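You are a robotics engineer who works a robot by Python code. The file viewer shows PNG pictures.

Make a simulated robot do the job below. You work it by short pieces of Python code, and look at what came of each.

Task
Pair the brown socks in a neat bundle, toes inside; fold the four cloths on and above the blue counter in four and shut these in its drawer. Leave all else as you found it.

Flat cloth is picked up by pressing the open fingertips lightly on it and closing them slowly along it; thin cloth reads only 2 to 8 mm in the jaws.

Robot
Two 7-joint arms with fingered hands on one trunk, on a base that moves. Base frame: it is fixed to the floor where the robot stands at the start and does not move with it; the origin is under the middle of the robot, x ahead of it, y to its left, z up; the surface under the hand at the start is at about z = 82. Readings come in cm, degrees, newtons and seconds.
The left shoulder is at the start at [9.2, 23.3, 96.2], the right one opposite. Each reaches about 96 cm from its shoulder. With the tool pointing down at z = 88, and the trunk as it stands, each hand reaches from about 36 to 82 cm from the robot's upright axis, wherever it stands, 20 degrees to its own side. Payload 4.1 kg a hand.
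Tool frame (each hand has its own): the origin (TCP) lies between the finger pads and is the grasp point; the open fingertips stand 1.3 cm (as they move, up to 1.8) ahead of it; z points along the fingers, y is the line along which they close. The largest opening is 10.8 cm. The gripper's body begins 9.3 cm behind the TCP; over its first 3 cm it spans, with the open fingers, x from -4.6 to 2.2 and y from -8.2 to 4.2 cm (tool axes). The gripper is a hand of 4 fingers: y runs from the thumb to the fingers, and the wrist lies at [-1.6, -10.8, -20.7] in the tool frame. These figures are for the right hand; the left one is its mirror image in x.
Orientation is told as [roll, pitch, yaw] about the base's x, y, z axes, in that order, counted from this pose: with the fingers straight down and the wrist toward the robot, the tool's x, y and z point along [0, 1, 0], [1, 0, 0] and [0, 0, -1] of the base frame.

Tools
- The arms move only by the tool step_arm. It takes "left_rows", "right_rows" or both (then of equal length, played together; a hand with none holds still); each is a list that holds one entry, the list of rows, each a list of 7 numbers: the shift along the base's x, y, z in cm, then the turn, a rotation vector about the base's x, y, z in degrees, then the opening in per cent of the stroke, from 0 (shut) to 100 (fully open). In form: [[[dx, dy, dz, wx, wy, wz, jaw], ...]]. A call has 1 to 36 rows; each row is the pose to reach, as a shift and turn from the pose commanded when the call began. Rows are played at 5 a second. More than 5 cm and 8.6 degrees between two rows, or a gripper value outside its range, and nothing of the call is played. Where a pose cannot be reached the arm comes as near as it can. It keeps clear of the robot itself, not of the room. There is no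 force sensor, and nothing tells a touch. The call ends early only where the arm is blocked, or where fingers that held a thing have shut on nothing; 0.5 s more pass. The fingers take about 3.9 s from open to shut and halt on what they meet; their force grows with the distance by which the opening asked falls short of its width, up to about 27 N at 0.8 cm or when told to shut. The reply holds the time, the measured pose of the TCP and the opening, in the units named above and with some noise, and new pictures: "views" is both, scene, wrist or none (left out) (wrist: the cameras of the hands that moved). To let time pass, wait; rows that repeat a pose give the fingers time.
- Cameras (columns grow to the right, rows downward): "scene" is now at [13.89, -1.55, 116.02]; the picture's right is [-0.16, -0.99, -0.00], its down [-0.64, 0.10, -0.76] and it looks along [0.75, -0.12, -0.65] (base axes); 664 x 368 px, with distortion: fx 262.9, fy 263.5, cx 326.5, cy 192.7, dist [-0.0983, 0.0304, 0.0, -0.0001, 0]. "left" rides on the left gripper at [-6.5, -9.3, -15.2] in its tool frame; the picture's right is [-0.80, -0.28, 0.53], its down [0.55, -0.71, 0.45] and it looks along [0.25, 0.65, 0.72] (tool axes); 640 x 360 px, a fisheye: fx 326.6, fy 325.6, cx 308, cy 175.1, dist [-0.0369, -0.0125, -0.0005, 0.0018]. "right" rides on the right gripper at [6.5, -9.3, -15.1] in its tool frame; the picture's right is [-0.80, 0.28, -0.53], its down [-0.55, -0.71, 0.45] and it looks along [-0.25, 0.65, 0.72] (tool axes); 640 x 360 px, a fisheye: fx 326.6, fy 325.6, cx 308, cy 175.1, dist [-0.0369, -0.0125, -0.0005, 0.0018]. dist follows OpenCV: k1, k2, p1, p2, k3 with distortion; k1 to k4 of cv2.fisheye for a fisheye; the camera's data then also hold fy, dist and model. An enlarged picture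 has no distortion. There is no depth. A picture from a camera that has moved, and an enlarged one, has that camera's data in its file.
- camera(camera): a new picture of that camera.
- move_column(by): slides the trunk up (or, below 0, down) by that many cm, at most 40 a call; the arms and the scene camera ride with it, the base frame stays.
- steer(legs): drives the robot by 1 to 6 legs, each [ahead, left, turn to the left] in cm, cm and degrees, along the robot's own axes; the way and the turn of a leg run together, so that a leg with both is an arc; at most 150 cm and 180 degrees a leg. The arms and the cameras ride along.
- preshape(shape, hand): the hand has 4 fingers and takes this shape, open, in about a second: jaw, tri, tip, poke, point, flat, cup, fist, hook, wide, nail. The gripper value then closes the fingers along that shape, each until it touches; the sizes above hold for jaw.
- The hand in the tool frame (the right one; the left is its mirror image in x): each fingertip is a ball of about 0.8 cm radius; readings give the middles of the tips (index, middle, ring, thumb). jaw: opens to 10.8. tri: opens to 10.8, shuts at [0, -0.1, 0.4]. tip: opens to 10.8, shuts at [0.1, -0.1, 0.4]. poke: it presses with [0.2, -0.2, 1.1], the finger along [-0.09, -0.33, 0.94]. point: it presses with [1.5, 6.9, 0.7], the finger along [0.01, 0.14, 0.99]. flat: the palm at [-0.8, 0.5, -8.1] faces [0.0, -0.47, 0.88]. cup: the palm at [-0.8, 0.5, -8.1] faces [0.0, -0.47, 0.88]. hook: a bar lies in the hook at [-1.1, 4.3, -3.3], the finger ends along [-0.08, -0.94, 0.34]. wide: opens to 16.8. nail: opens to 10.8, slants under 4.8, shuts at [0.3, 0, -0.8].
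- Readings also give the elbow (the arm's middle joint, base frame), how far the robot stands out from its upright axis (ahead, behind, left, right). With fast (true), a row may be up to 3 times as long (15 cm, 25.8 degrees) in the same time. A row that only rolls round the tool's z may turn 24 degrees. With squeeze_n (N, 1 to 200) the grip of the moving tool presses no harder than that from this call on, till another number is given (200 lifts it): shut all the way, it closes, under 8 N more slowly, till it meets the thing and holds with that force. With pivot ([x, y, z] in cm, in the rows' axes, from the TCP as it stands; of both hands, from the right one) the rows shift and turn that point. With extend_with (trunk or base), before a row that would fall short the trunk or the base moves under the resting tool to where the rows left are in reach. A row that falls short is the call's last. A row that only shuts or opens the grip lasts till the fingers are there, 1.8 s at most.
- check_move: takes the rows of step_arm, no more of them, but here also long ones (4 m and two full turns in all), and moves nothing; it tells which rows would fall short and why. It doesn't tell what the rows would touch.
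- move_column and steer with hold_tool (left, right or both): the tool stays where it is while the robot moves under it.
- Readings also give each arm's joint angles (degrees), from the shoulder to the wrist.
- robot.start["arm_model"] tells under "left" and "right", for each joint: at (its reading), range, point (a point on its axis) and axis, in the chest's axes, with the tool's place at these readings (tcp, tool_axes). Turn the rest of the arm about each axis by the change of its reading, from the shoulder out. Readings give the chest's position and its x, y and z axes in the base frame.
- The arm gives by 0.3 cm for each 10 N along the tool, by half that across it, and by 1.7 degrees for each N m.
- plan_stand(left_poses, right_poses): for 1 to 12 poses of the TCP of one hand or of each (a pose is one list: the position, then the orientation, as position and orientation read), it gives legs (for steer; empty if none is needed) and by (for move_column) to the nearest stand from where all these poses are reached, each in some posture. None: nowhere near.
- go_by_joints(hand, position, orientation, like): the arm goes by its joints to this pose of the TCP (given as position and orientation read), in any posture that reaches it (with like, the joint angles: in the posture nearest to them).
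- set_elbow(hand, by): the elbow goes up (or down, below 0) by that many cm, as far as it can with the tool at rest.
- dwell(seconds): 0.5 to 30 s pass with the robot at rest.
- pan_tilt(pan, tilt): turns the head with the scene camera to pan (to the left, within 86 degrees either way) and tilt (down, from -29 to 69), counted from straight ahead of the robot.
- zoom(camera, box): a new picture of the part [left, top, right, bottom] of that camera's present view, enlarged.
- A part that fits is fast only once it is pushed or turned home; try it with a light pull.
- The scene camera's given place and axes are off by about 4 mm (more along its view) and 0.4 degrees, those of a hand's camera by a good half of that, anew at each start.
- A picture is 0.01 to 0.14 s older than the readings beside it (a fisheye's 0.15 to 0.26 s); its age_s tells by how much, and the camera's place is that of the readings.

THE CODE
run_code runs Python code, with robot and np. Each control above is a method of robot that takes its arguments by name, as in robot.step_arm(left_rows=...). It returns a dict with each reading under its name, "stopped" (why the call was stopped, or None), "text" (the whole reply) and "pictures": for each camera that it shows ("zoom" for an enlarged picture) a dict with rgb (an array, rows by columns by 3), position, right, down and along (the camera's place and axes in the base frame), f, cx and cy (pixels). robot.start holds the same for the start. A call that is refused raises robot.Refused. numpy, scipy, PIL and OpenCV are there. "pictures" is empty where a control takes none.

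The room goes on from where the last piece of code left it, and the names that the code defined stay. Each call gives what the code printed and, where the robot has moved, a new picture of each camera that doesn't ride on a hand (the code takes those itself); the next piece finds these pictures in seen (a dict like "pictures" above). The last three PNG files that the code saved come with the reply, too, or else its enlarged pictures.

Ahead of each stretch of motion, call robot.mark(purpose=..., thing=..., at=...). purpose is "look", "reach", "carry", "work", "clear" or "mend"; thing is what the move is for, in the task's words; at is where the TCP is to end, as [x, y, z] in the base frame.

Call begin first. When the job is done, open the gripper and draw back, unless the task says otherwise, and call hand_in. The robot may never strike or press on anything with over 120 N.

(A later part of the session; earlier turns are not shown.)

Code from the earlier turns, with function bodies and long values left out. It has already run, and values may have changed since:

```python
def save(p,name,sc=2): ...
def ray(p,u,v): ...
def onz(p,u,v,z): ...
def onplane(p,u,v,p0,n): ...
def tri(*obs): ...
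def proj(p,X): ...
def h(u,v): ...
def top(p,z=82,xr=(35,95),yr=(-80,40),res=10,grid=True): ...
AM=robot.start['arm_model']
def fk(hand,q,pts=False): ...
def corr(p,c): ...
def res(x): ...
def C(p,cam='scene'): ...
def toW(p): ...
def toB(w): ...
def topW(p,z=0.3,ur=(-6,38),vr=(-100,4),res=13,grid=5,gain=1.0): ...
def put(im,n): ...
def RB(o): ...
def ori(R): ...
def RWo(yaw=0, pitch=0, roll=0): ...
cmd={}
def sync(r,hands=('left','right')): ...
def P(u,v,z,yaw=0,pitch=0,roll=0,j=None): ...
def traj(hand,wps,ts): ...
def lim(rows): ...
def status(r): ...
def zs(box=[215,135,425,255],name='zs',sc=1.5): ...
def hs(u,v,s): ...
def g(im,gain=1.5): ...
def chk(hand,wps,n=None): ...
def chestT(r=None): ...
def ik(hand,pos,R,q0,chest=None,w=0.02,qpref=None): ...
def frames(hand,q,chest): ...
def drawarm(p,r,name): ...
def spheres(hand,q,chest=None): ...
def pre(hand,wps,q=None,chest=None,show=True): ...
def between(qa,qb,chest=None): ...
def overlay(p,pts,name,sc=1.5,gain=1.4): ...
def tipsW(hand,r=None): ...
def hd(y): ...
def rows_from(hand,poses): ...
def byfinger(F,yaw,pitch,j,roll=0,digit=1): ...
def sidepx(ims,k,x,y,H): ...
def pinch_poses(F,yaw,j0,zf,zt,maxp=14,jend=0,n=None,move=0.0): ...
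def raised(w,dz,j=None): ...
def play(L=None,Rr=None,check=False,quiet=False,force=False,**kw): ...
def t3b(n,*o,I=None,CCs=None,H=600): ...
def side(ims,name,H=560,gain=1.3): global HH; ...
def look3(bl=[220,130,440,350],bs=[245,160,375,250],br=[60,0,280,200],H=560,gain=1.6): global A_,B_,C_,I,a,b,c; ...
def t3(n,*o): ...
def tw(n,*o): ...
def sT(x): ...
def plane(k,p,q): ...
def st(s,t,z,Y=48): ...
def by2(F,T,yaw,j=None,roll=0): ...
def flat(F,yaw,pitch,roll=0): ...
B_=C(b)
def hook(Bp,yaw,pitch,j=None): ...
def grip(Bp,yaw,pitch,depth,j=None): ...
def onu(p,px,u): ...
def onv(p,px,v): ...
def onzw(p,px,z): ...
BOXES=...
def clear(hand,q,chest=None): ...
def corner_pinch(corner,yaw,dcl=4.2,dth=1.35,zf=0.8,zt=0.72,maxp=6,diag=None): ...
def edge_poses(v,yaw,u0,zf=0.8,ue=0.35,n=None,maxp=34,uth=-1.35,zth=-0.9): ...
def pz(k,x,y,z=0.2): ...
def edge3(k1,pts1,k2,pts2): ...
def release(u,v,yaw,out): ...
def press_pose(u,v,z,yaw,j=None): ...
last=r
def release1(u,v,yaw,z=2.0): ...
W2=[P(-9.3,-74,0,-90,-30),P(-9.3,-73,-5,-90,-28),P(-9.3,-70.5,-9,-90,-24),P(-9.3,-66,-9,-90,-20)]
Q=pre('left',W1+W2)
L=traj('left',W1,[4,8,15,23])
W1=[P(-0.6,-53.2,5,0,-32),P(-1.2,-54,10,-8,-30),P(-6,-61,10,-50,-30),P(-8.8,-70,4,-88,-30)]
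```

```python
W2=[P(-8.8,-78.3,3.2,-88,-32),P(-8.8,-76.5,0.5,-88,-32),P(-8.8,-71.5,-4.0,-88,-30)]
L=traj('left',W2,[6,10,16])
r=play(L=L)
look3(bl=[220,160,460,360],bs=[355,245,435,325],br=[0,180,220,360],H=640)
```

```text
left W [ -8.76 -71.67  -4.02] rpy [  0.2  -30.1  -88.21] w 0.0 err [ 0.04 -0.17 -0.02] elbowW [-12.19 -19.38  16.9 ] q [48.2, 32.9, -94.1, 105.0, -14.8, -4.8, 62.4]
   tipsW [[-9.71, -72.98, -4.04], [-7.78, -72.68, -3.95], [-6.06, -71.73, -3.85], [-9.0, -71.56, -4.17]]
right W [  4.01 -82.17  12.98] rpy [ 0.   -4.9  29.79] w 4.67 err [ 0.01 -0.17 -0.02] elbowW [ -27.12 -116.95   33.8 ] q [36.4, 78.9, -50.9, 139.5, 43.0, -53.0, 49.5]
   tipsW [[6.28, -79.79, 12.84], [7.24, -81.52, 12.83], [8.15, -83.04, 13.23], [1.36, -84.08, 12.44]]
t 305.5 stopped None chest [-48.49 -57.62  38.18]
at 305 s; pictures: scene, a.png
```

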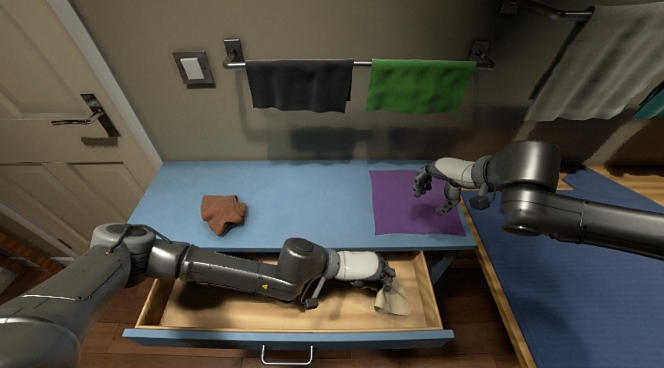

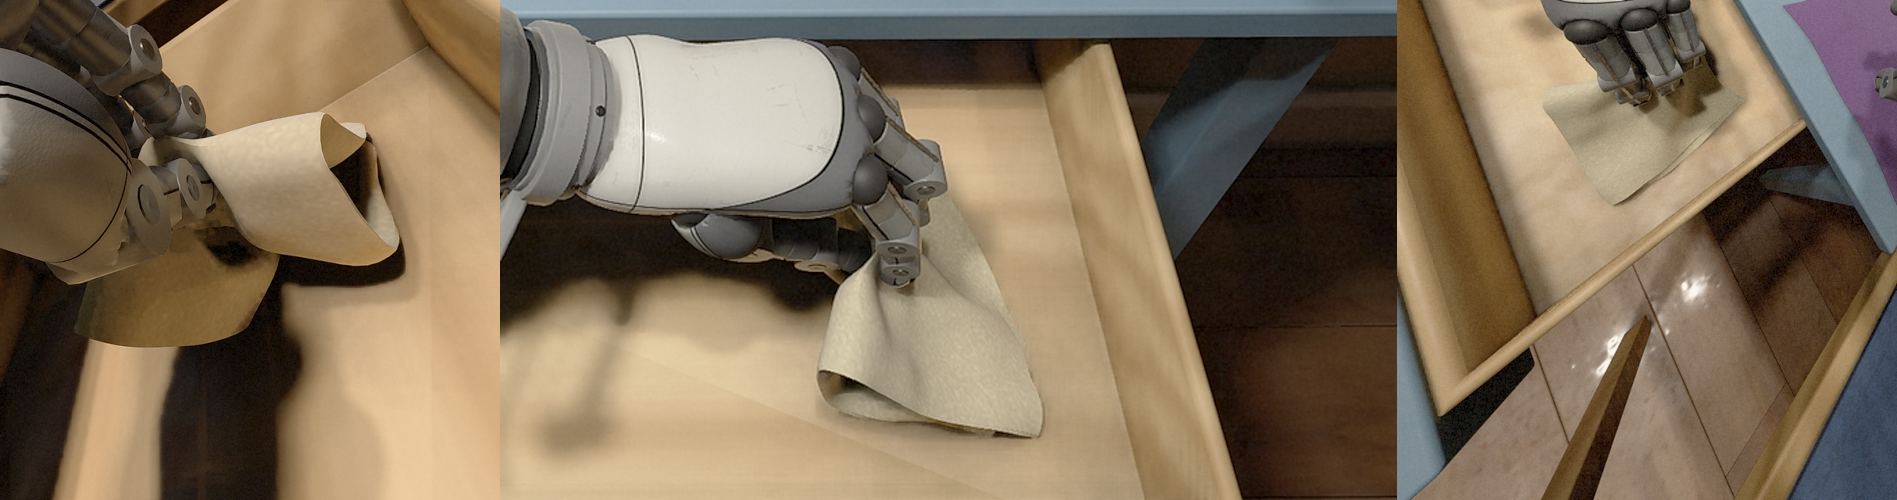

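```python
t3('corner',(1,1040,436),(2,1618,203))
t3('drawer floor corner',(0,428,47),(1,1040,47))
look3(bl=[340,160,520,360],bs=[400,280,460,340],br=[30,230,150,350],H=640)
```

```text
corner [-13.98 -79.36 -11.23] [0.02, 0.02]
drawer floor corner [-11.2  -73.94   1.04] [8.46, 8.46]
at 305 s; pictures: a.png
```

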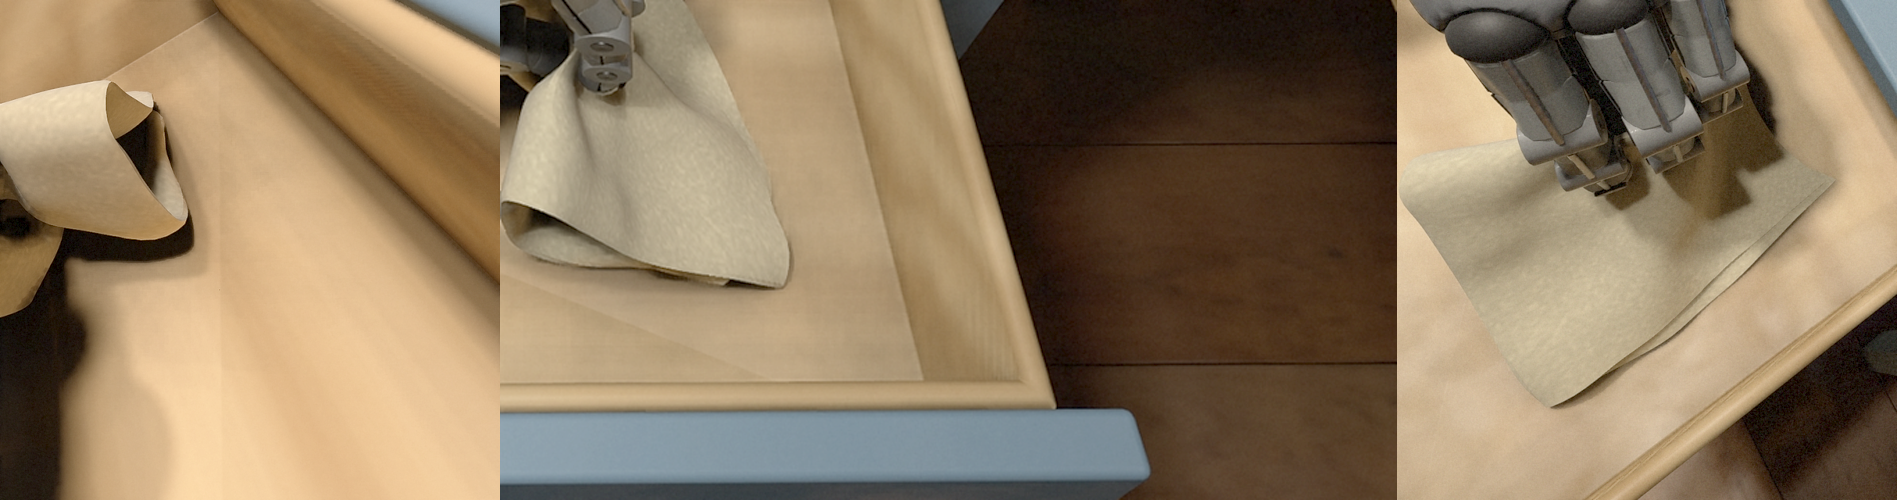

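```python
print(pz(2,1832,182,-11.2),pz(2,1552,405,-11.2),pz(1,785,287,-11.2),pz(1,727,286,-11.2))
t3('floor corner',(0,220,14),(1,928,410))
BOXES['dfloor']=([-19,-83,-12.5],[0,-14.8,-11.2])
W3=[P(-8.5,-67.6,-8.8,-88,-25)]
pre('left',W3)
r=play(L=traj('left',W3,[7]))
look3(bl=[220,160,460,360],bs=[345,255,425,335],br=[0,180,220,360],H=640)
```

```text
[ -2.28 -76.89 -11.2 ] [-14.2  -79.19 -11.2 ] [-14.03 -79.32 -11.2 ] [-13.99 -77.41 -11.2 ]
floor corner [-18.33 -82.63 -10.6 ] [0.44, 0.44]
l [ 48  35 -97 102 -15  -3  62] 0.0 {'top': (3.7, 'flange'), 'dfront': (2.6, 'cam'), 'dfloor': (3.3, 'thumb')}
left W [ -8.49 -67.73  -8.81] rpy [  0.1  -25.1  -88.11] w 0.0 err [ 0.01 -0.13 -0.01] elbowW [-12.88 -17.87  17.1 ] q [47.5, 35.2, -97.3, 102.1, -14.5, -3.0, 60.8]
   tipsW [[-9.44, -69.04, -8.94], [-7.51, -68.75, -8.84], [-5.79, -67.8, -8.65], [-8.74, -67.61, -8.95]]
right W [  4.01 -82.17  12.98] rpy [ 0.   -4.9  29.79] w 4.67 err [ 0.01 -0.17 -0.02] elbowW [ -27.12 -116.95   33.8 ] q [36.4, 78.9, -50.9, 139.5, 43.0, -53.0, 49.5]
   tipsW [[6.28, -79.79, 12.84], [7.24, -81.52, 12.83], [8.15, -83.04, 13.23], [1.36, -84.08, 12.44]]
t 307.4 stopped None chest [-48.5  -57.6   38.18]
at 307 s; pictures: scene, a.png
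```

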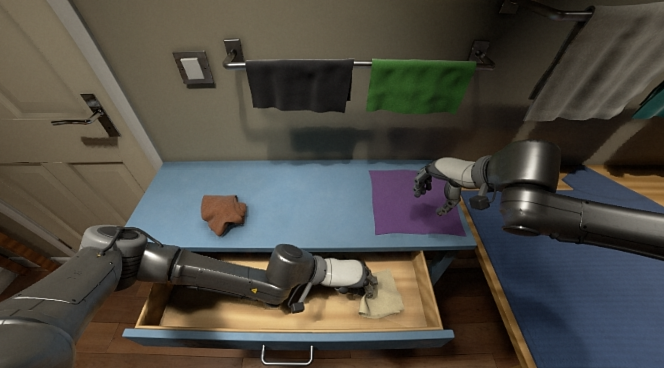

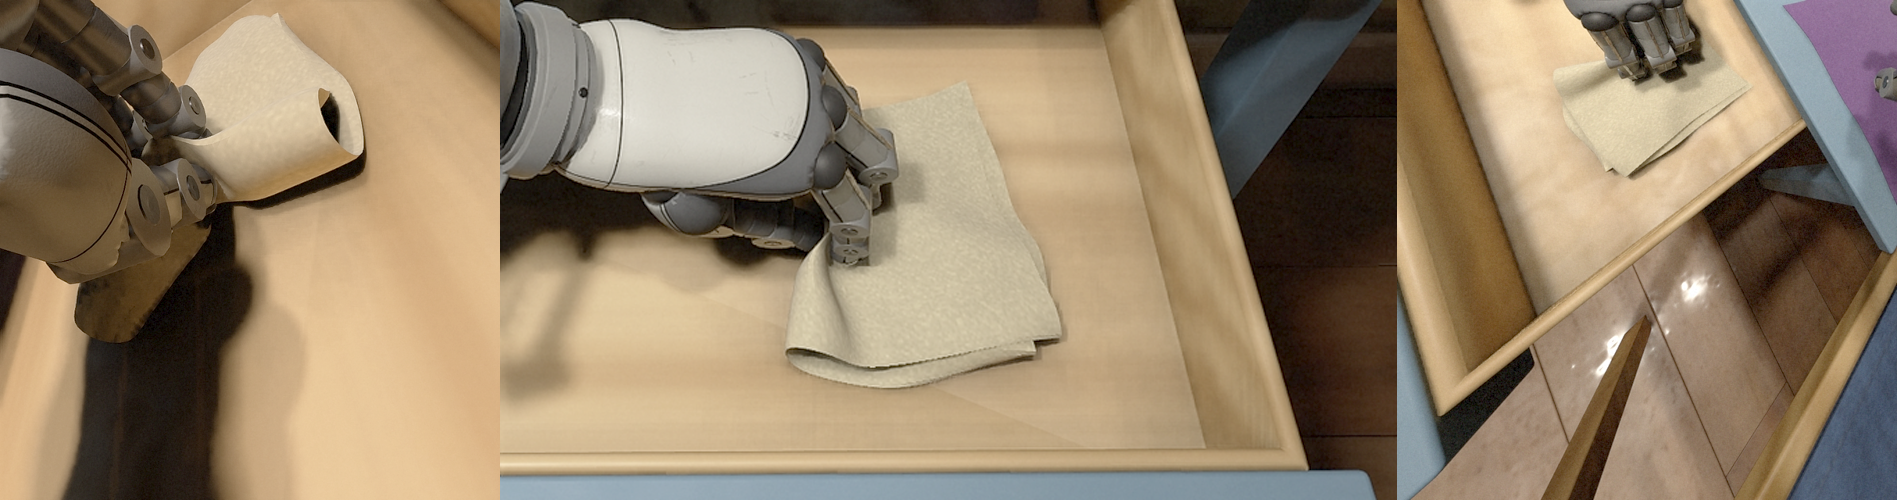

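```python
def release_d(T,yaw,p=-25):
    T=np.array(T,float);d=np.r_[hd(yaw),0]
    return [byfinger(T-d*0.9+[0,0,-0.15],yaw,p+1,12,digit=-1),byfinger(T-d*3.8+[0,0,-0.1],yaw,p+6,33,digit=-1),byfinger(T-d*4.6+[0,0,3.6],yaw,p+10,44,digit=-1)]
Wr=release_d([-8.5,-67.4,-8.9],-88)+[P(-7,-63,6,-72,-12,j=58)]
pre('left',Wr)
robot.mark(purpose='clear',thing='folded cream cloth',at=list(Wr[-1][0]))
r=play(L=traj('left',Wr,[4,9,13,19]))
look3(bl=[220,160,460,360],bs=[345,255,425,335],br=[0,180,220,360],H=640)
```

```text
l [ 50  35 -99 103 -12  -5  61] 0.0 {'top': (3.7, 'knuckle'), 'dfront': (3.3, 'cam'), 'dfloor': (4.0, 'thumb')}
l [  55   37 -103  108   -2  -10   55] 0.0 {'top': (3.7, 'knuckle'), 'dfront': (4.5, 'cam'), 'dfloor': (4.7, 'thumb')}
l [  61   38 -104  117   11  -18   47] 0.0 {'top': (4.7, 'knuckle')}
l [ 67  46 -98 133  14 -39  61] 0.0 {}
left W [ -7.04 -63.13   5.95] rpy [ -0.1  -11.7  -71.71] w 6.04 err [-0.04 -0.13 -0.05] elbowW [ -5.24 -17.48  36.6 ] q [78.5, 44.6, -111.2, 131.2, 0.3, -34.2, 80.9]
   tipsW [[-6.73, -67.11, 6.34], [-4.88, -66.52, 6.34], [-3.23, -65.9, 6.71], [-7.83, -59.43, 4.92]]
right W [  4.01 -82.17  12.97] rpy [ 0.   -4.9  29.79] w 4.67 err [ 0.01 -0.17 -0.03] elbowW [ -27.12 -116.95   33.8 ] q [36.3, 78.9, -51.0, 139.5, 42.8, -53.0, 49.5]
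   tipsW [[6.28, -79.79, 12.83], [7.24, -81.52, 12.82], [8.15, -83.04, 13.22], [1.36, -84.08, 12.43]]
t 311.7 stopped None chest [-48.47 -57.6   38.24]
at 312 s; pictures: scene, a.png
```

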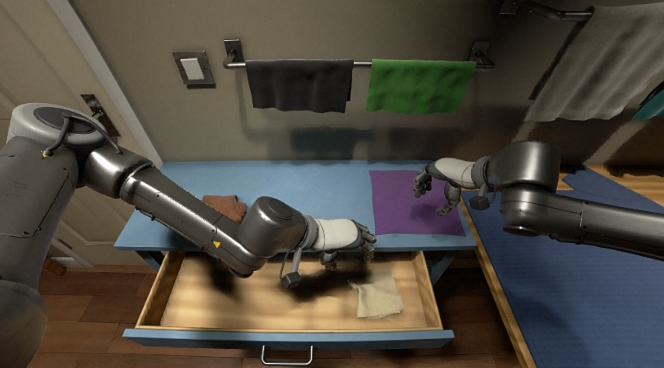

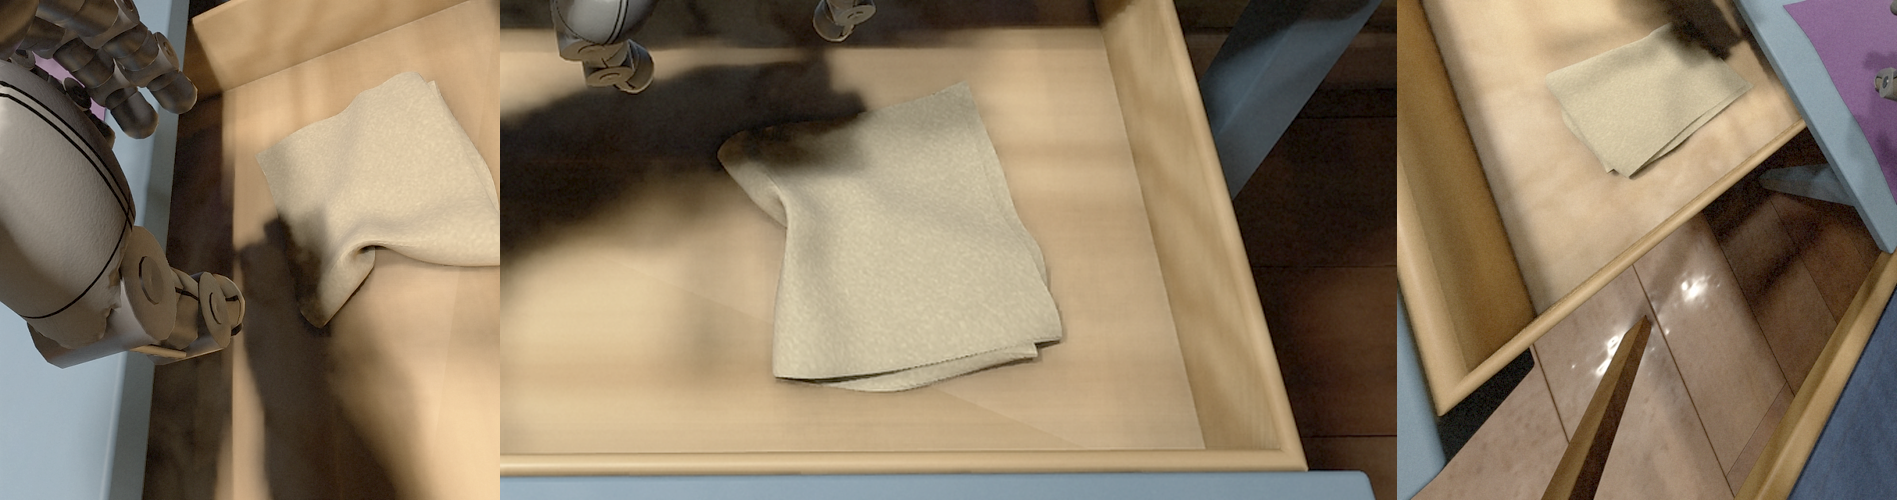

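```python
t3('pucker top',(0,368,243),(1,788,200))
t3('far spine corner',(0,315,325),(1,720,155))
t3('ne',(0,257,157),(1,966,83))
look3(bl=[320,180,500,330],bs=[340,265,412,325],br=[50,180,170,280],H=640,gain=1.2)
put(topW(B_,z=-10.6,ur=(-19,2),vr=(-83,-58),res=30,gain=1.0),'t')
```

```text
pucker top [ -8.54 -66.06  -6.59] [0.36, 0.36]
far spine corner [ -4.46 -63.66 -10.1 ] [0.1, 0.1]
ne [ -0.47 -75.95 -11.23] [0.05, 0.05]
at 312 s; pictures: a.png, t.png
```

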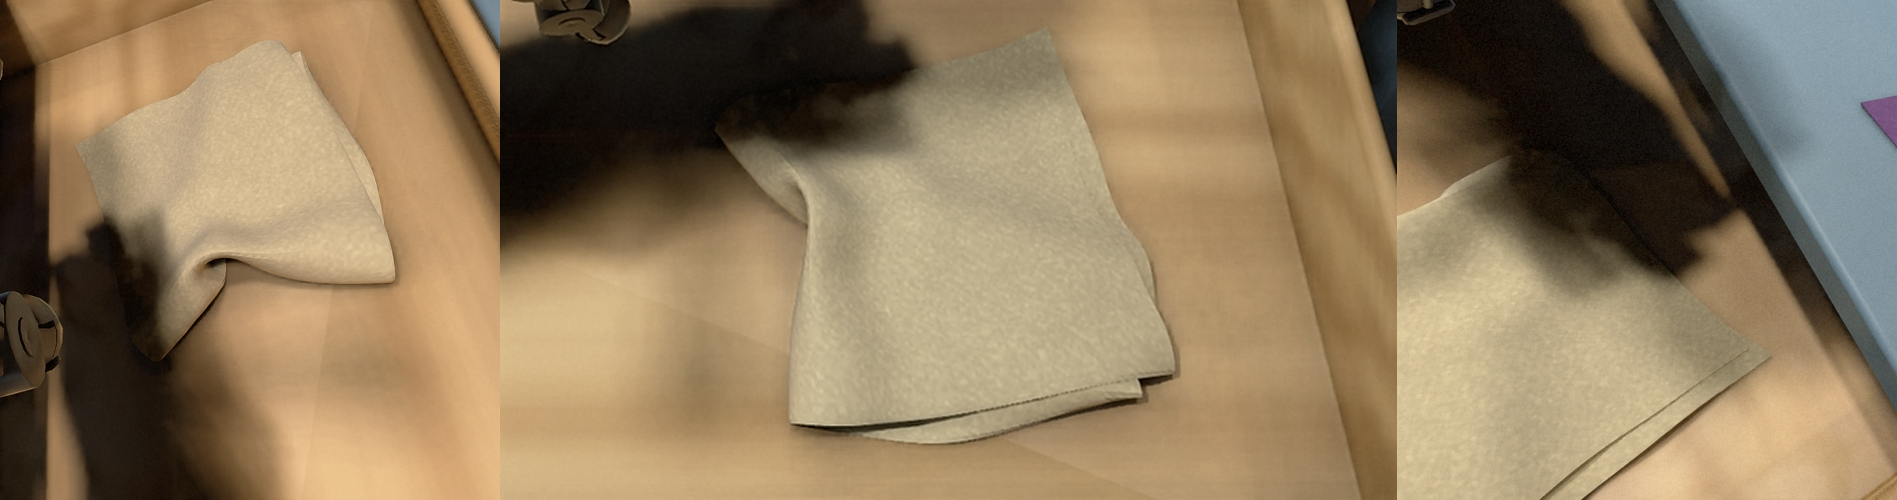

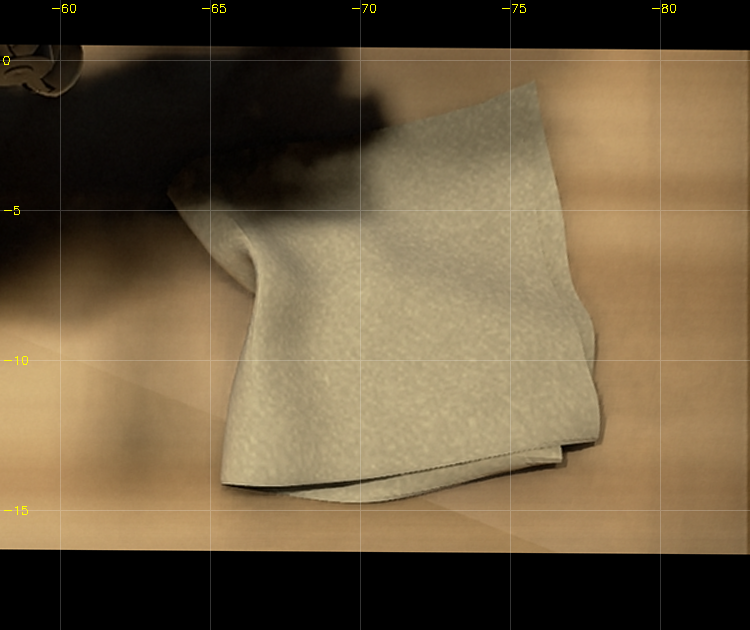

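```python
ZF=-11.2
S=[byfinger([-11.6,-67.3,-4.5],-85,3,42),byfinger([-12.0,-67.3,ZF+1.15],-85,6,36),byfinger([-14.4,-67.6,ZF+1.12],-85,6,36)]
Q=pre('left',S)
robot.mark(purpose='mend',thing='smooth the cream cloth in the drawer',at=list(S[-1][0]))
L=traj('left',S[:2],[8,14])
play(L=L,check=True)
```

```text
l [  77   31 -115  124   21  -36   58] 0.0 {'dfront': (5.6, 'thumb')}
l [  73   27 -117  118   20  -36   57] 0.0 {'dfront': (4.3, 'thumb'), 'dfloor': (5.0, 'thumb')}
l [  71   25 -117  120   18  -40   59] 0.0 {'dfront': (1.9, 'thumb'), 'dfloor': (4.9, 'thumb')}
[(1.72, 3.28)] ['every row is in reach']
at 312 s; pictures: scene
```

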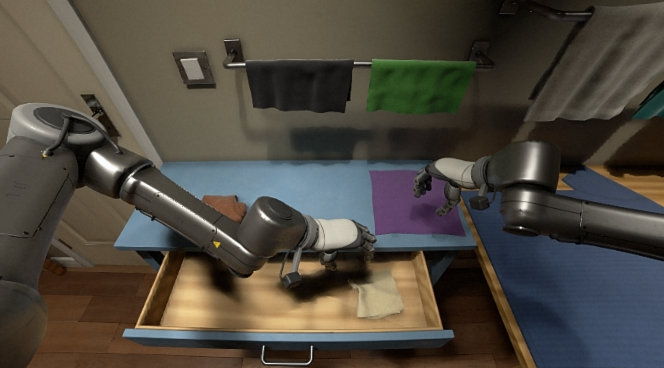

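```python
r=play(L=traj('left',S[:2],[8,14]),quiet=True);print(tipsW('left'))
r=play(L=traj('left',S[2:],[7]))
look3(bl=[220,160,460,360],bs=[340,265,412,325],br=[40,180,180,300],H=640,gain=1.3)
```

```text
[[-13.03 -67.51  -9.8 ]
 [-11.02 -67.43  -9.79]
 [ -9.31 -67.31  -9.35]
 [-12.29 -62.02  -9.17]]
left W [-14.6  -65.19  -9.13] rpy [  0.     5.7  -85.01] w 3.95 err [ 0.04 -0.27  0.27] elbowW [ -2.33 -30.65  31.6 ] q [79.1, 22.4, -125.0, 118.6, 8.9, -35.0, 74.8]
   tipsW [[-15.3, -67.95, -9.84], [-13.42, -67.72, -9.75], [-11.64, -67.62, -9.38], [-14.64, -62.33, -9.2]]
right W [  4.   -82.17  12.98] rpy [ 0.   -4.9  29.79] w 4.67 err [ 0.   -0.17 -0.02] elbowW [ -27.12 -116.95   33.8 ] q [36.4, 78.9, -51.0, 139.5, 42.9, -53.1, 49.5]
   tipsW [[6.27, -79.78, 12.84], [7.23, -81.52, 12.83], [8.14, -83.04, 13.23], [1.35, -84.08, 12.44]]
t 316.7 stopped None chest [-48.49 -57.64  38.2 ]
at 317 s; pictures: scene, a.png
```

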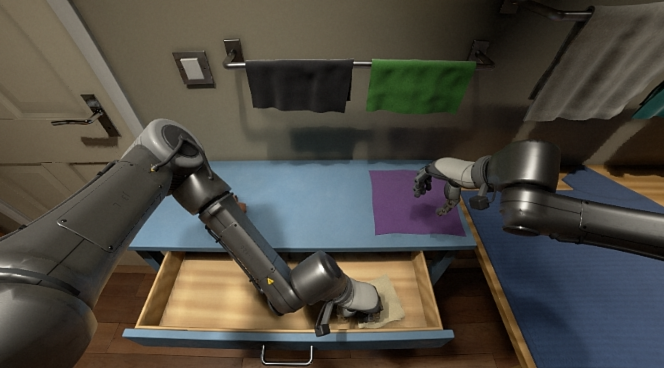

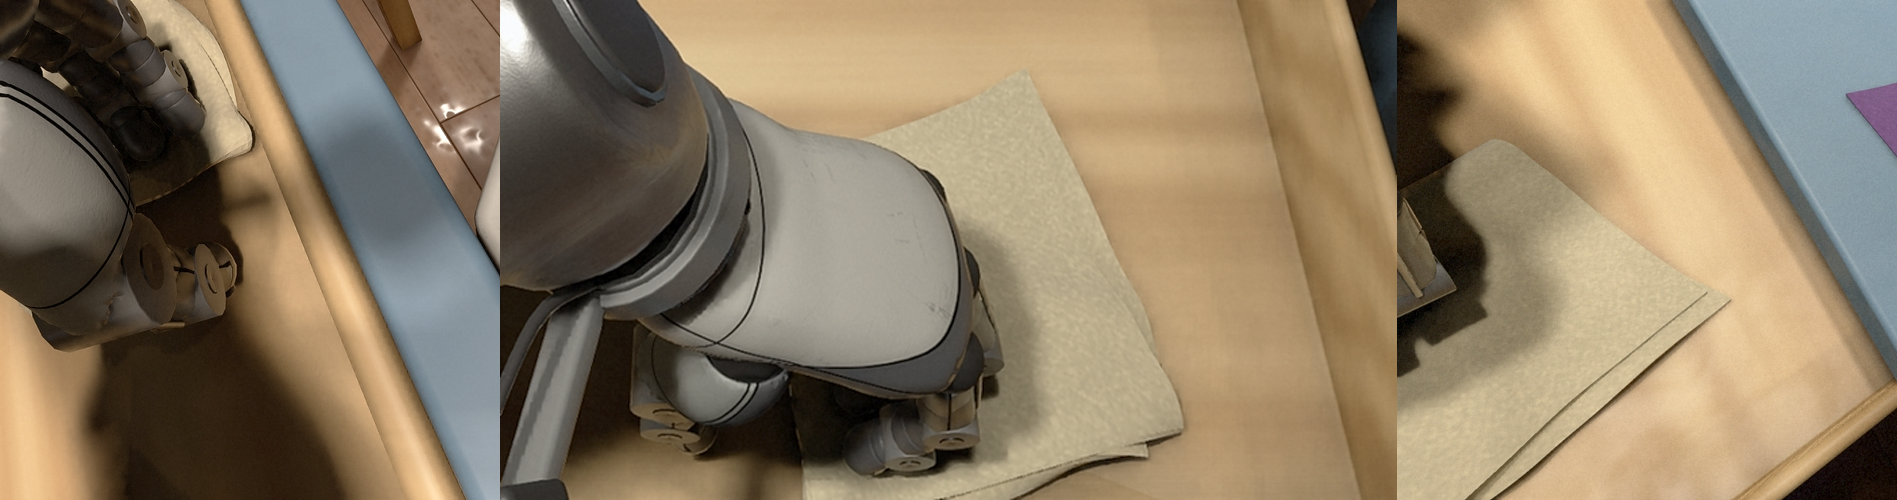

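```python
ZF=-10.85;BOXES['dfloor']=([-19,-83,-12.5],[0,-14.8,ZF])
Wr=[byfinger([-14.0,-67.6,-6],-85,4,42),P(-8,-64,6,-62,-8,j=58)]
robot.mark(purpose='clear',thing='folded cream cloth',at=list(Wr[-1][0]))
r=play(L=traj('left',Wr,[4,11]))
look3(bl=[260,150,500,350],bs=[340,265,412,330],br=[40,180,180,300],H=640,gain=1.2)
put(topW(B_,z=-10.4,ur=(-19,2),vr=(-83,-58),res=30,gain=1.0),'t')
```

```text
left W [ -7.96 -64.14   5.96] rpy [ -0.1   -8.   -62.01] w 6.16 err [ 0.04 -0.14 -0.04] elbowW [ -3.66 -21.15  37.21] q [81.4, 39.2, -112.6, 134.4, 4.2, -48.7, 89.4]
   tipsW [[-6.87, -68.02, 6.12], [-5.2, -67.06, 6.09], [-3.63, -66.29, 6.41], [-9.47, -60.5, 5.16]]
right W [  4.01 -82.16  12.98] rpy [ 0.   -4.9  29.79] w 4.67 err [ 0.01 -0.16 -0.02] elbowW [ -27.12 -116.95   33.8 ] q [36.3, 78.8, -51.0, 139.4, 42.7, -53.0, 49.5]
   tipsW [[6.28, -79.78, 12.84], [7.24, -81.51, 12.83], [8.15, -83.03, 13.23], [1.36, -84.07, 12.44]]
t 319.4 stopped None chest [-48.47 -57.61  38.3 ]
at 319 s; pictures: scene, a.png, t.png
```

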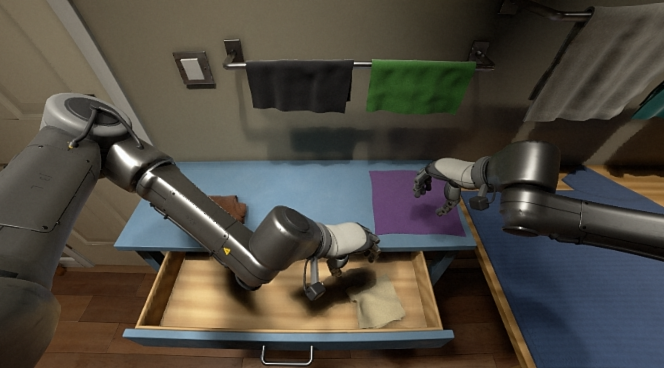

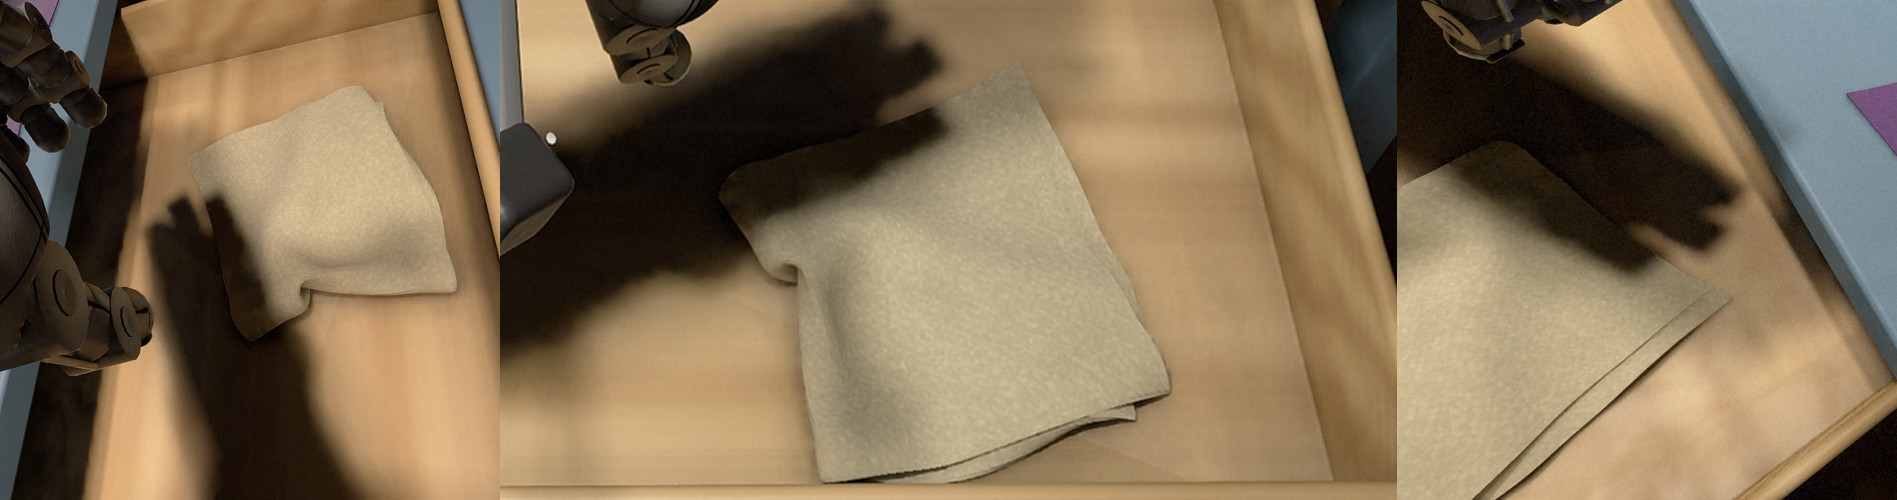

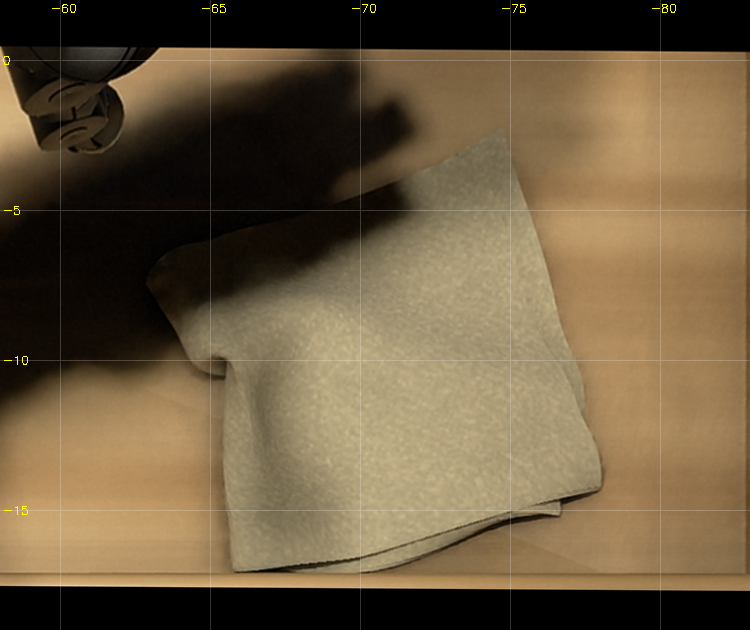

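```python
t3('pleat',(0,304,290),(1,796,267));t3('far',(0,250,340),(1,720,195));t3('near',(0,456,290),(1,822,480))
look3(bl=[350,220,490,350],bs=[344,280,384,320],br=[40,170,140,250],H=640,gain=1.6)
```

```text
pleat [-10.68 -65.29  -8.6 ] [0.04, 0.04]
far [ -7.73 -62.86  -9.37] [0.04, 0.04]
near [-17.1  -65.78  -9.76] [0.07, 0.07]
at 319 s; pictures: a.png
```

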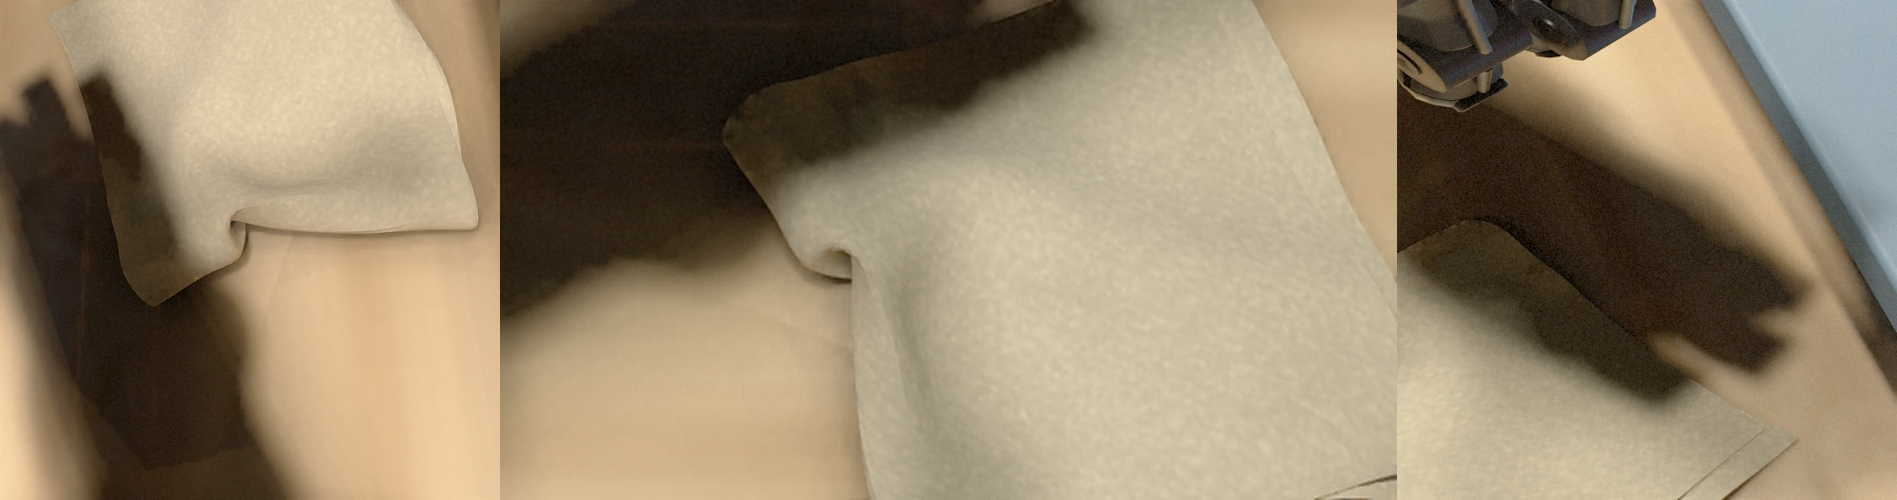

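```python
T=np.array([-14.7,-67.5,-9.9])
def thp(j,dz=0,yaw=18): return byfinger(T+[0,0,dz],yaw,-1.0,j,digit=-1)
S=[P(-9,-65.5,4,-15,-3,j=49),thp(48,4.5,16),thp(48)]
S2=[thp(j) for j in np.linspace(48,76,9)[1:]]
Q=pre('left',S+S2[-1:])
for q in Q: print(toW(np.array(frames('left',q,chestT())[0][3])),between(q,last['right_joint angles']))
L=traj('left',S,[7,13,18]);play(L=L,check=True)
```

```text
l [  80   20 -108  135   24  -95  127] 0.0 {}
l [  73    5 -111  120   39 -107  155] 0.0 {'dfront': (2.6, 'thumb')}
l [  70    4 -115  114   36 -104  157] 0.0 {'dfront': (1.9, 'thumb'), 'dfloor': (4.0, 'thumb')}
l [  71    5 -115  114   36 -102  156] 0.0 {'top': (5.3, 'knuckle'), 'dfront': (3.1, 'palm'), 'dfloor': (4.1, 'thumb')}
[ -1.9  -33.36  32.64] (14.7, 'cam', 'cam')
[ -4.61 -40.89  25.61] (13.7, 'wrist', 'cam')
[ -5.75 -41.33  23.26] (16.3, 'wrist', 'cam')
[ -5.32 -40.51  23.81] (15.8, 'wrist', 'cam')
[(1.95, 8.25)] ['every row is in reach']
at 319 s; pictures: scene
```

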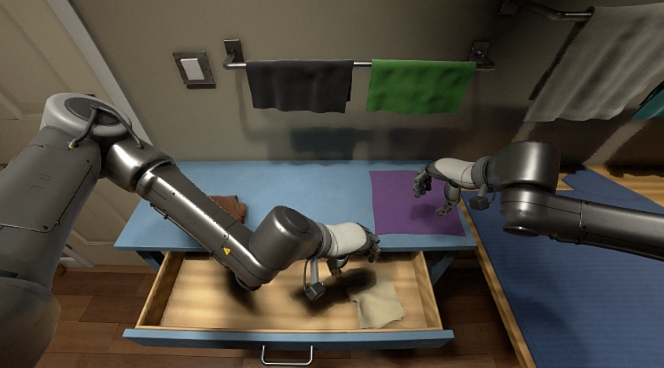

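```python
robot.mark(purpose='mend',thing='smooth the pleat out of the cream cloth',at=list(S2[-1][0]))
r=play(L=traj('left',S,[7,13,18]),quiet=True);print(tipsW('left'),toW(np.array(r['left_position']))-toW(cmd['left'][0]))
r=play(L=rows_from('left',S2))
look3(bl=[220,160,460,360],bs=[335,265,412,330],br=[40,180,180,300],H=640,gain=1.4)
```

```text
[[ -7.96 -66.44  -9.67]
 [ -8.55 -64.67  -9.69]
 [ -9.06 -62.9   -9.3 ]
 [-14.74 -67.47  -9.76]] [-0.01 -0.2   0.19]
left W [-10.09 -66.23  -9.36] rpy [ 0.2  -1.1  17.99] w 8.63 err [-0.05 -0.24  0.15] elbowW [ -7.28 -38.1   19.5 ] q [63.1, 6.8, -109.4, 113.4, 29.3, -108.0, 147.8]
   tipsW [[-4.85, -65.42, -9.64], [-5.81, -63.83, -9.62], [-6.34, -62.06, -9.23], [-14.97, -67.16, -9.76]]
right W [  3.99 -82.18  12.99] rpy [ 0.   -4.9  29.79] w 4.67 err [-0.01 -0.18 -0.01] elbowW [ -27.01 -116.87   33.7 ] q [36.6, 78.8, -51.0, 139.5, 42.9, -53.2, 49.5]
   tipsW [[6.26, -79.79, 12.85], [7.22, -81.53, 12.84], [8.13, -83.04, 13.24], [1.33, -84.09, 12.45]]
t 325.5 stopped None chest [-48.55 -57.71  38.18]
at 326 s; pictures: scene, a.png
```

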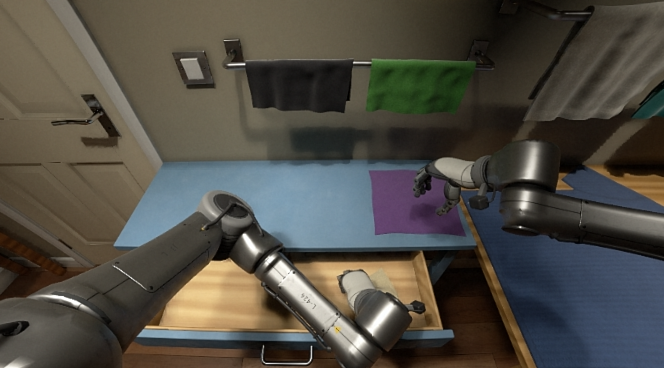

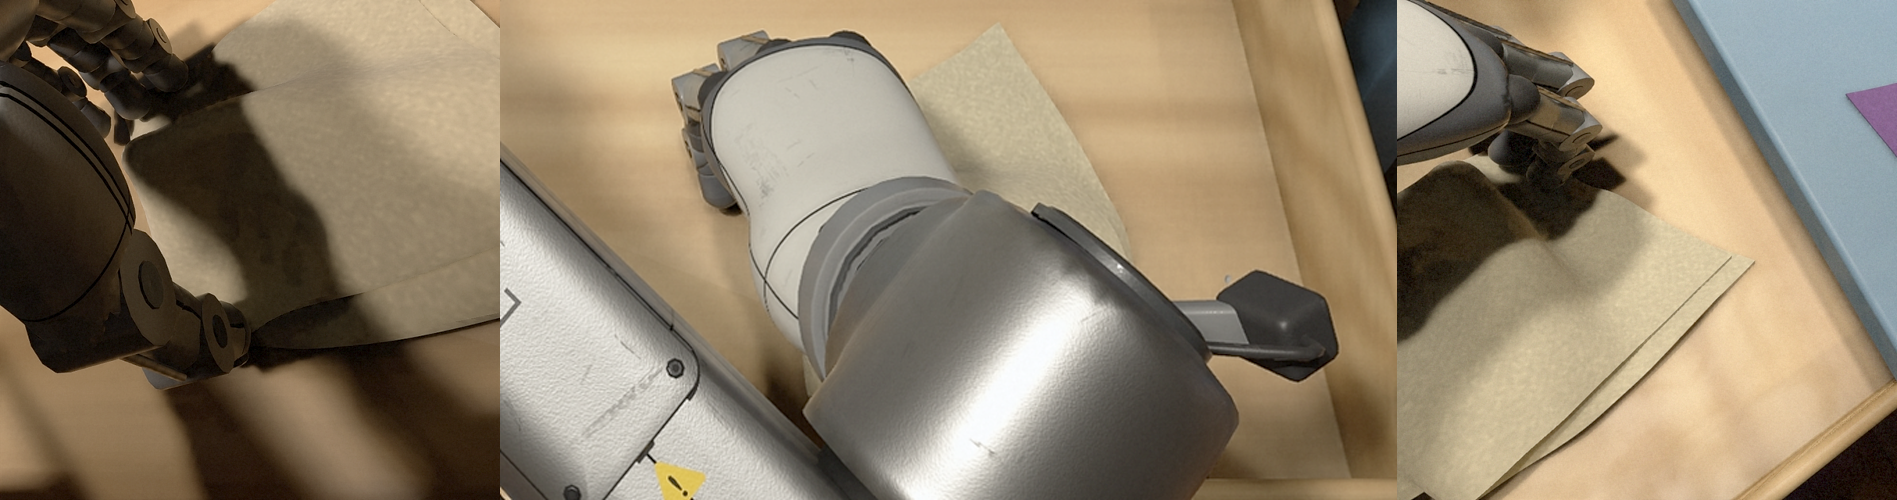

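```python
Wr=[thp(76,4),P(-7,-63,7,-5,-6,j=70)]
robot.mark(purpose='clear',thing='folded cream cloth',at=list(Wr[-1][0]))
r=play(L=traj('left',Wr,[4,10]))
look3(bl=[300,200,520,360],bs=[335,265,412,330],br=[40,170,180,290],H=640,gain=1.4)
```

```text
left W [ -6.98 -63.23   6.99] rpy [ 0.   -5.8  -4.91] w 7.37 err [ 0.02 -0.23 -0.01] elbowW [ -1.65 -32.87  34.9 ] q [83.3, 21.5, -106.0, 138.1, 29.8, -103.1, 134.8]
   tipsW [[-2.52, -64.47, 7.1], [-2.33, -62.58, 7.01], [-2.15, -60.71, 7.51], [-11.33, -62.36, 6.24]]
right W [  4.01 -82.18  12.97] rpy [ 0.   -4.9  29.79] w 4.67 err [ 0.01 -0.18 -0.03] elbowW [ -27.12 -116.95   33.8 ] q [36.5, 78.8, -51.0, 139.5, 42.9, -53.1, 49.5]
   tipsW [[6.28, -79.8, 12.83], [7.24, -81.53, 12.82], [8.15, -83.05, 13.22], [1.35, -84.09, 12.43]]
t 329.0 stopped None chest [-48.47 -57.67  38.21]
at 329 s; pictures: scene, a.png
```

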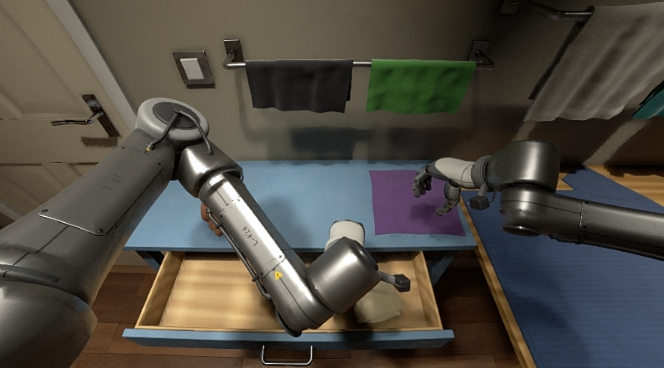

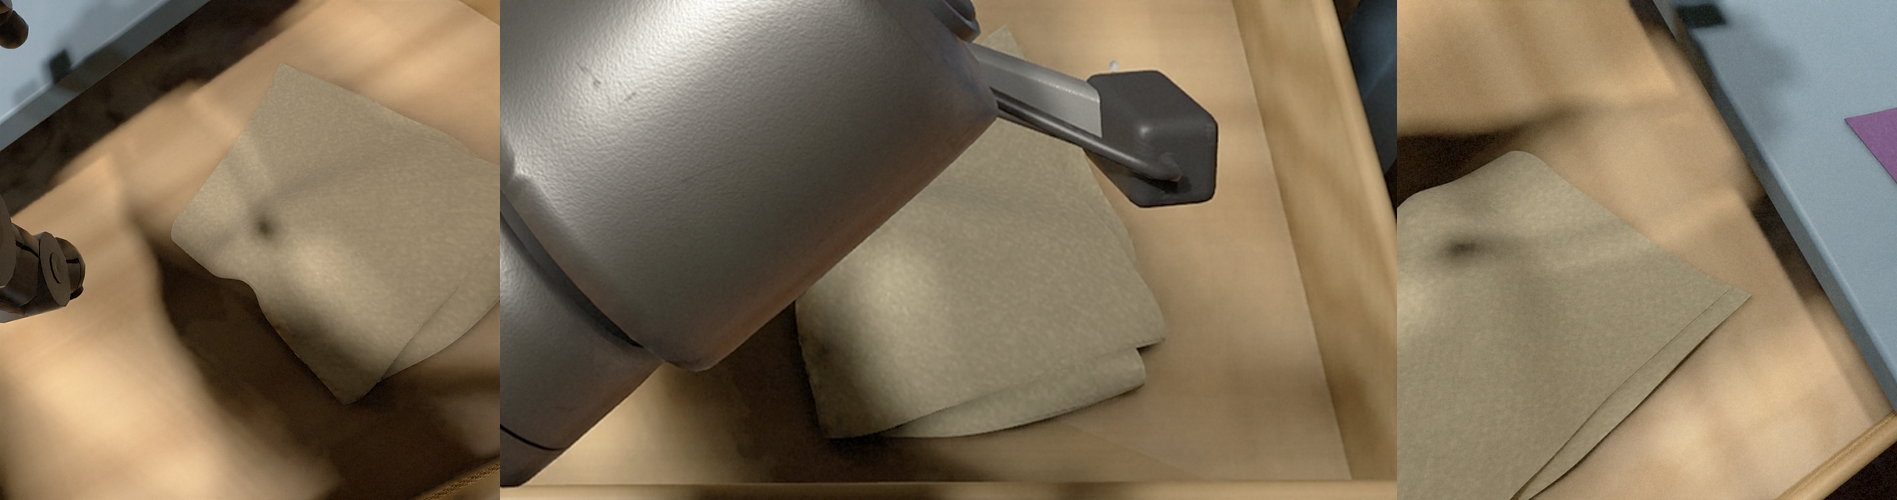

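```python
t3('hump',(0,312,272),(1,890,275));t3('dimple',(0,263,227),(2,1460,247))
z=C(robot.zoom(camera='left',box=[350,200,590,360])['pictures']['zoom'],'left')
put(topW(z,z=-10.2,ur=(-20,2),vr=(-83,-58),res=30,gain=1.5),'t')
```

```text
hump [-11.72 -67.77  -6.83] [0.13, 0.13]
dimple [ -8.92 -67.23  -8.17] [0.04, 0.04]
at 329 s; pictures: t.png
```

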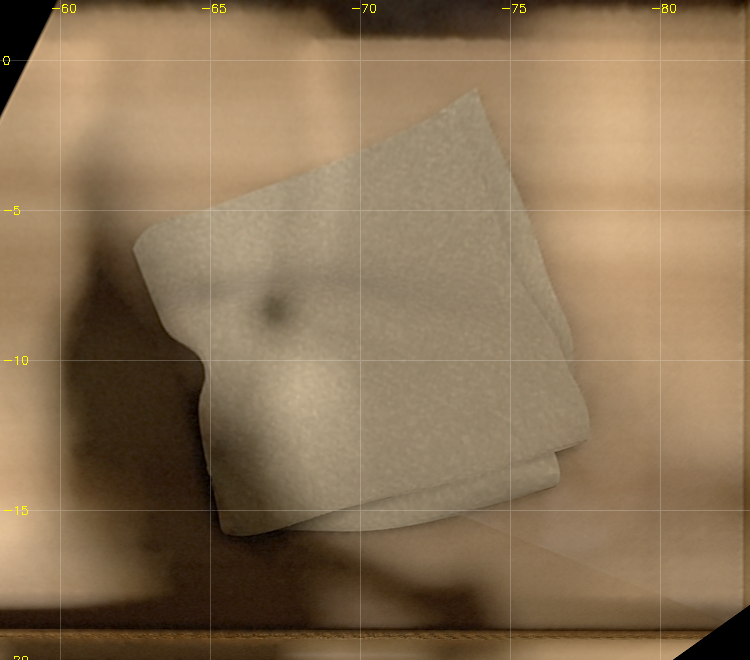

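```python
z=C(robot.zoom(camera='scene',box=[355,155,485,255])['pictures']['zoom'])
put(topW(z,z=0.1,ur=(-3,34),vr=(-101,-65),res=22,gain=1.3),'t')
print(AM['left']['range'],AM['right']['range'])
for yl,yr in ((-10,10),(-18,6)):
    EL=edge_poses(-73.8,yl,7.0);ER=edge_poses(-93,yr,7.0)
    WL=[EL[0],EL[-1],P(3.5,-73.8,10.6,yl,0),P(8,-73.8,8.9,yl,10),P(14,-73.8,2.4,yl,28),P(18,-73.8,2.4,yl,20)]
    WR=[ER[0],ER[-1],P(3.5,-93,10.6,yr,0),P(8,-93,8.9,yr,10),P(14,-93,2.4,yr,28),P(18,-93,2.4,yr,20)]
    QL=pre('left',WL);QR=pre('right',WR)
    print([between(a_,b_) for a_,b_ in zip(QL,QR)])
    print(chk('left',WL),chk('right',WR))
```

```text
[[-66.0, 170.0], [-23.0, 147.0], [-147.0, 147.0], [2.0, 144.0], [-164.0, 164.0], [-115.0, 115.0], [-172.0, 172.0]] [[-66.0, 170.0], [-23.0, 147.0], [-147.0, 147.0], [2.0, 144.0], [-164.0, 164.0], [-115.0, 115.0], [-172.0, 172.0]]
l [  81   11 -109  108   21  -85  124] 0.0 {'top': (2.6, 'thumb')}
l [  73    4 -117  106   -1 -106  130] 0.0 {'top': (4.7, 'thumb'), 'dfront': (4.5, 'wrist')}
l [ 90  17 -94 112  46 -82 113] 0.0 {}
l [ 91  17 -93 100  59 -73 100] 0.0 {}
l [ 88   6 -92  65  84 -67  69] 0.0 {'hang': (1.6, 'wrist'), 'top': (5.6, 'knuckle')}
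l [ 87   6 -93  63  76 -63  70] 0.0 {'hang': (0.9, 'wrist')}
r [ 16  82 -59 124  -5 -36  87] 0.0 {'top': (2.6, 'thumb'), 'wood': (4.1, 'tcp')}
r [  8  83 -64 117 -63 -41 134] 0.0 {'top': (4.7, 'thumb'), 'wood': (4.9, 'tcp')}
r [ 30  89 -51 135  41 -51  62] 0.0 {}
r [ 39  78 -50 123  57 -64  49] 0.0 {}
r [ 48  59 -53  95  69 -79  32] 0.0 {'hang': (2.8, 'wrist'), 'top': (5.6, 'knuckle'), 'wood': (5.6, 'tcp')}
r [ 48  58 -53  92  64 -72  31] 0.0 {'hang': (2.4, 'wrist'), 'wood': (5.7, 'tcp')}
[(7.5, 'cam', 'cam'), (7.8, 'cam', 'cam'), (5.0, 'cam', 'cam'), (4.1, 'cam', 'cam'), (2.2, 'cam', 'cam'), (3.0, 'cam', 'cam')]
['every row is in reach'] ['every row is in reach']
l [  80   15 -110  110   17  -79  119] 0.0 {'top': (2.5, 'thumb')}
l [  73    8 -118  108   -9  -98  126] 0.0 {'top': (4.5, 'thumb'), 'dfront': (4.2, 'wrist')}
l [ 91  19 -96 113  44 -76 107] 0.0 {}
l [ 91  18 -94 100  59 -68  93] 0.0 {}
l [ 88   5 -93  64  86 -65  60] 0.0 {'hang': (1.4, 'wrist'), 'top': (5.6, 'knuckle')}
l [ 88   6 -94  63  79 -60  62] 0.0 {'hang': (0.5, 'wrist')}
r [ 17  81 -60 125  -5 -41  89] 0.0 {'top': (2.6, 'thumb'), 'wood': (4.2, 'tcp')}
r [  8  82 -65 119 -58 -46 129] 0.0 {'top': (4.8, 'thumb'), 'wood': (4.9, 'tcp')}
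r [ 30  88 -51 136  38 -55  67] 0.0 {}
r [ 39  77 -50 124  55 -66  53] 0.0 {}
r [ 48  59 -53  95  68 -79  36] 0.0 {'hang': (3.0, 'wrist'), 'top': (5.6, 'knuckle'), 'wood': (5.5, 'tcp')}
r [ 48  58 -53  93  63 -72  36] 0.0 {'hang': (2.4, 'wrist'), 'wood': (5.6, 'tcp')}
[(8.8, 'cam', 'cam'), (9.1, 'cam', 'cam'), (5.8, 'cam', 'cam'), (4.7, 'cam', 'cam'), (2.5, 'cam', 'cam'), (3.5, 'cam', 'cam')]
['every row is in reach'] ['every row is in reach']
at 329 s; pictures: scene, t.png
```

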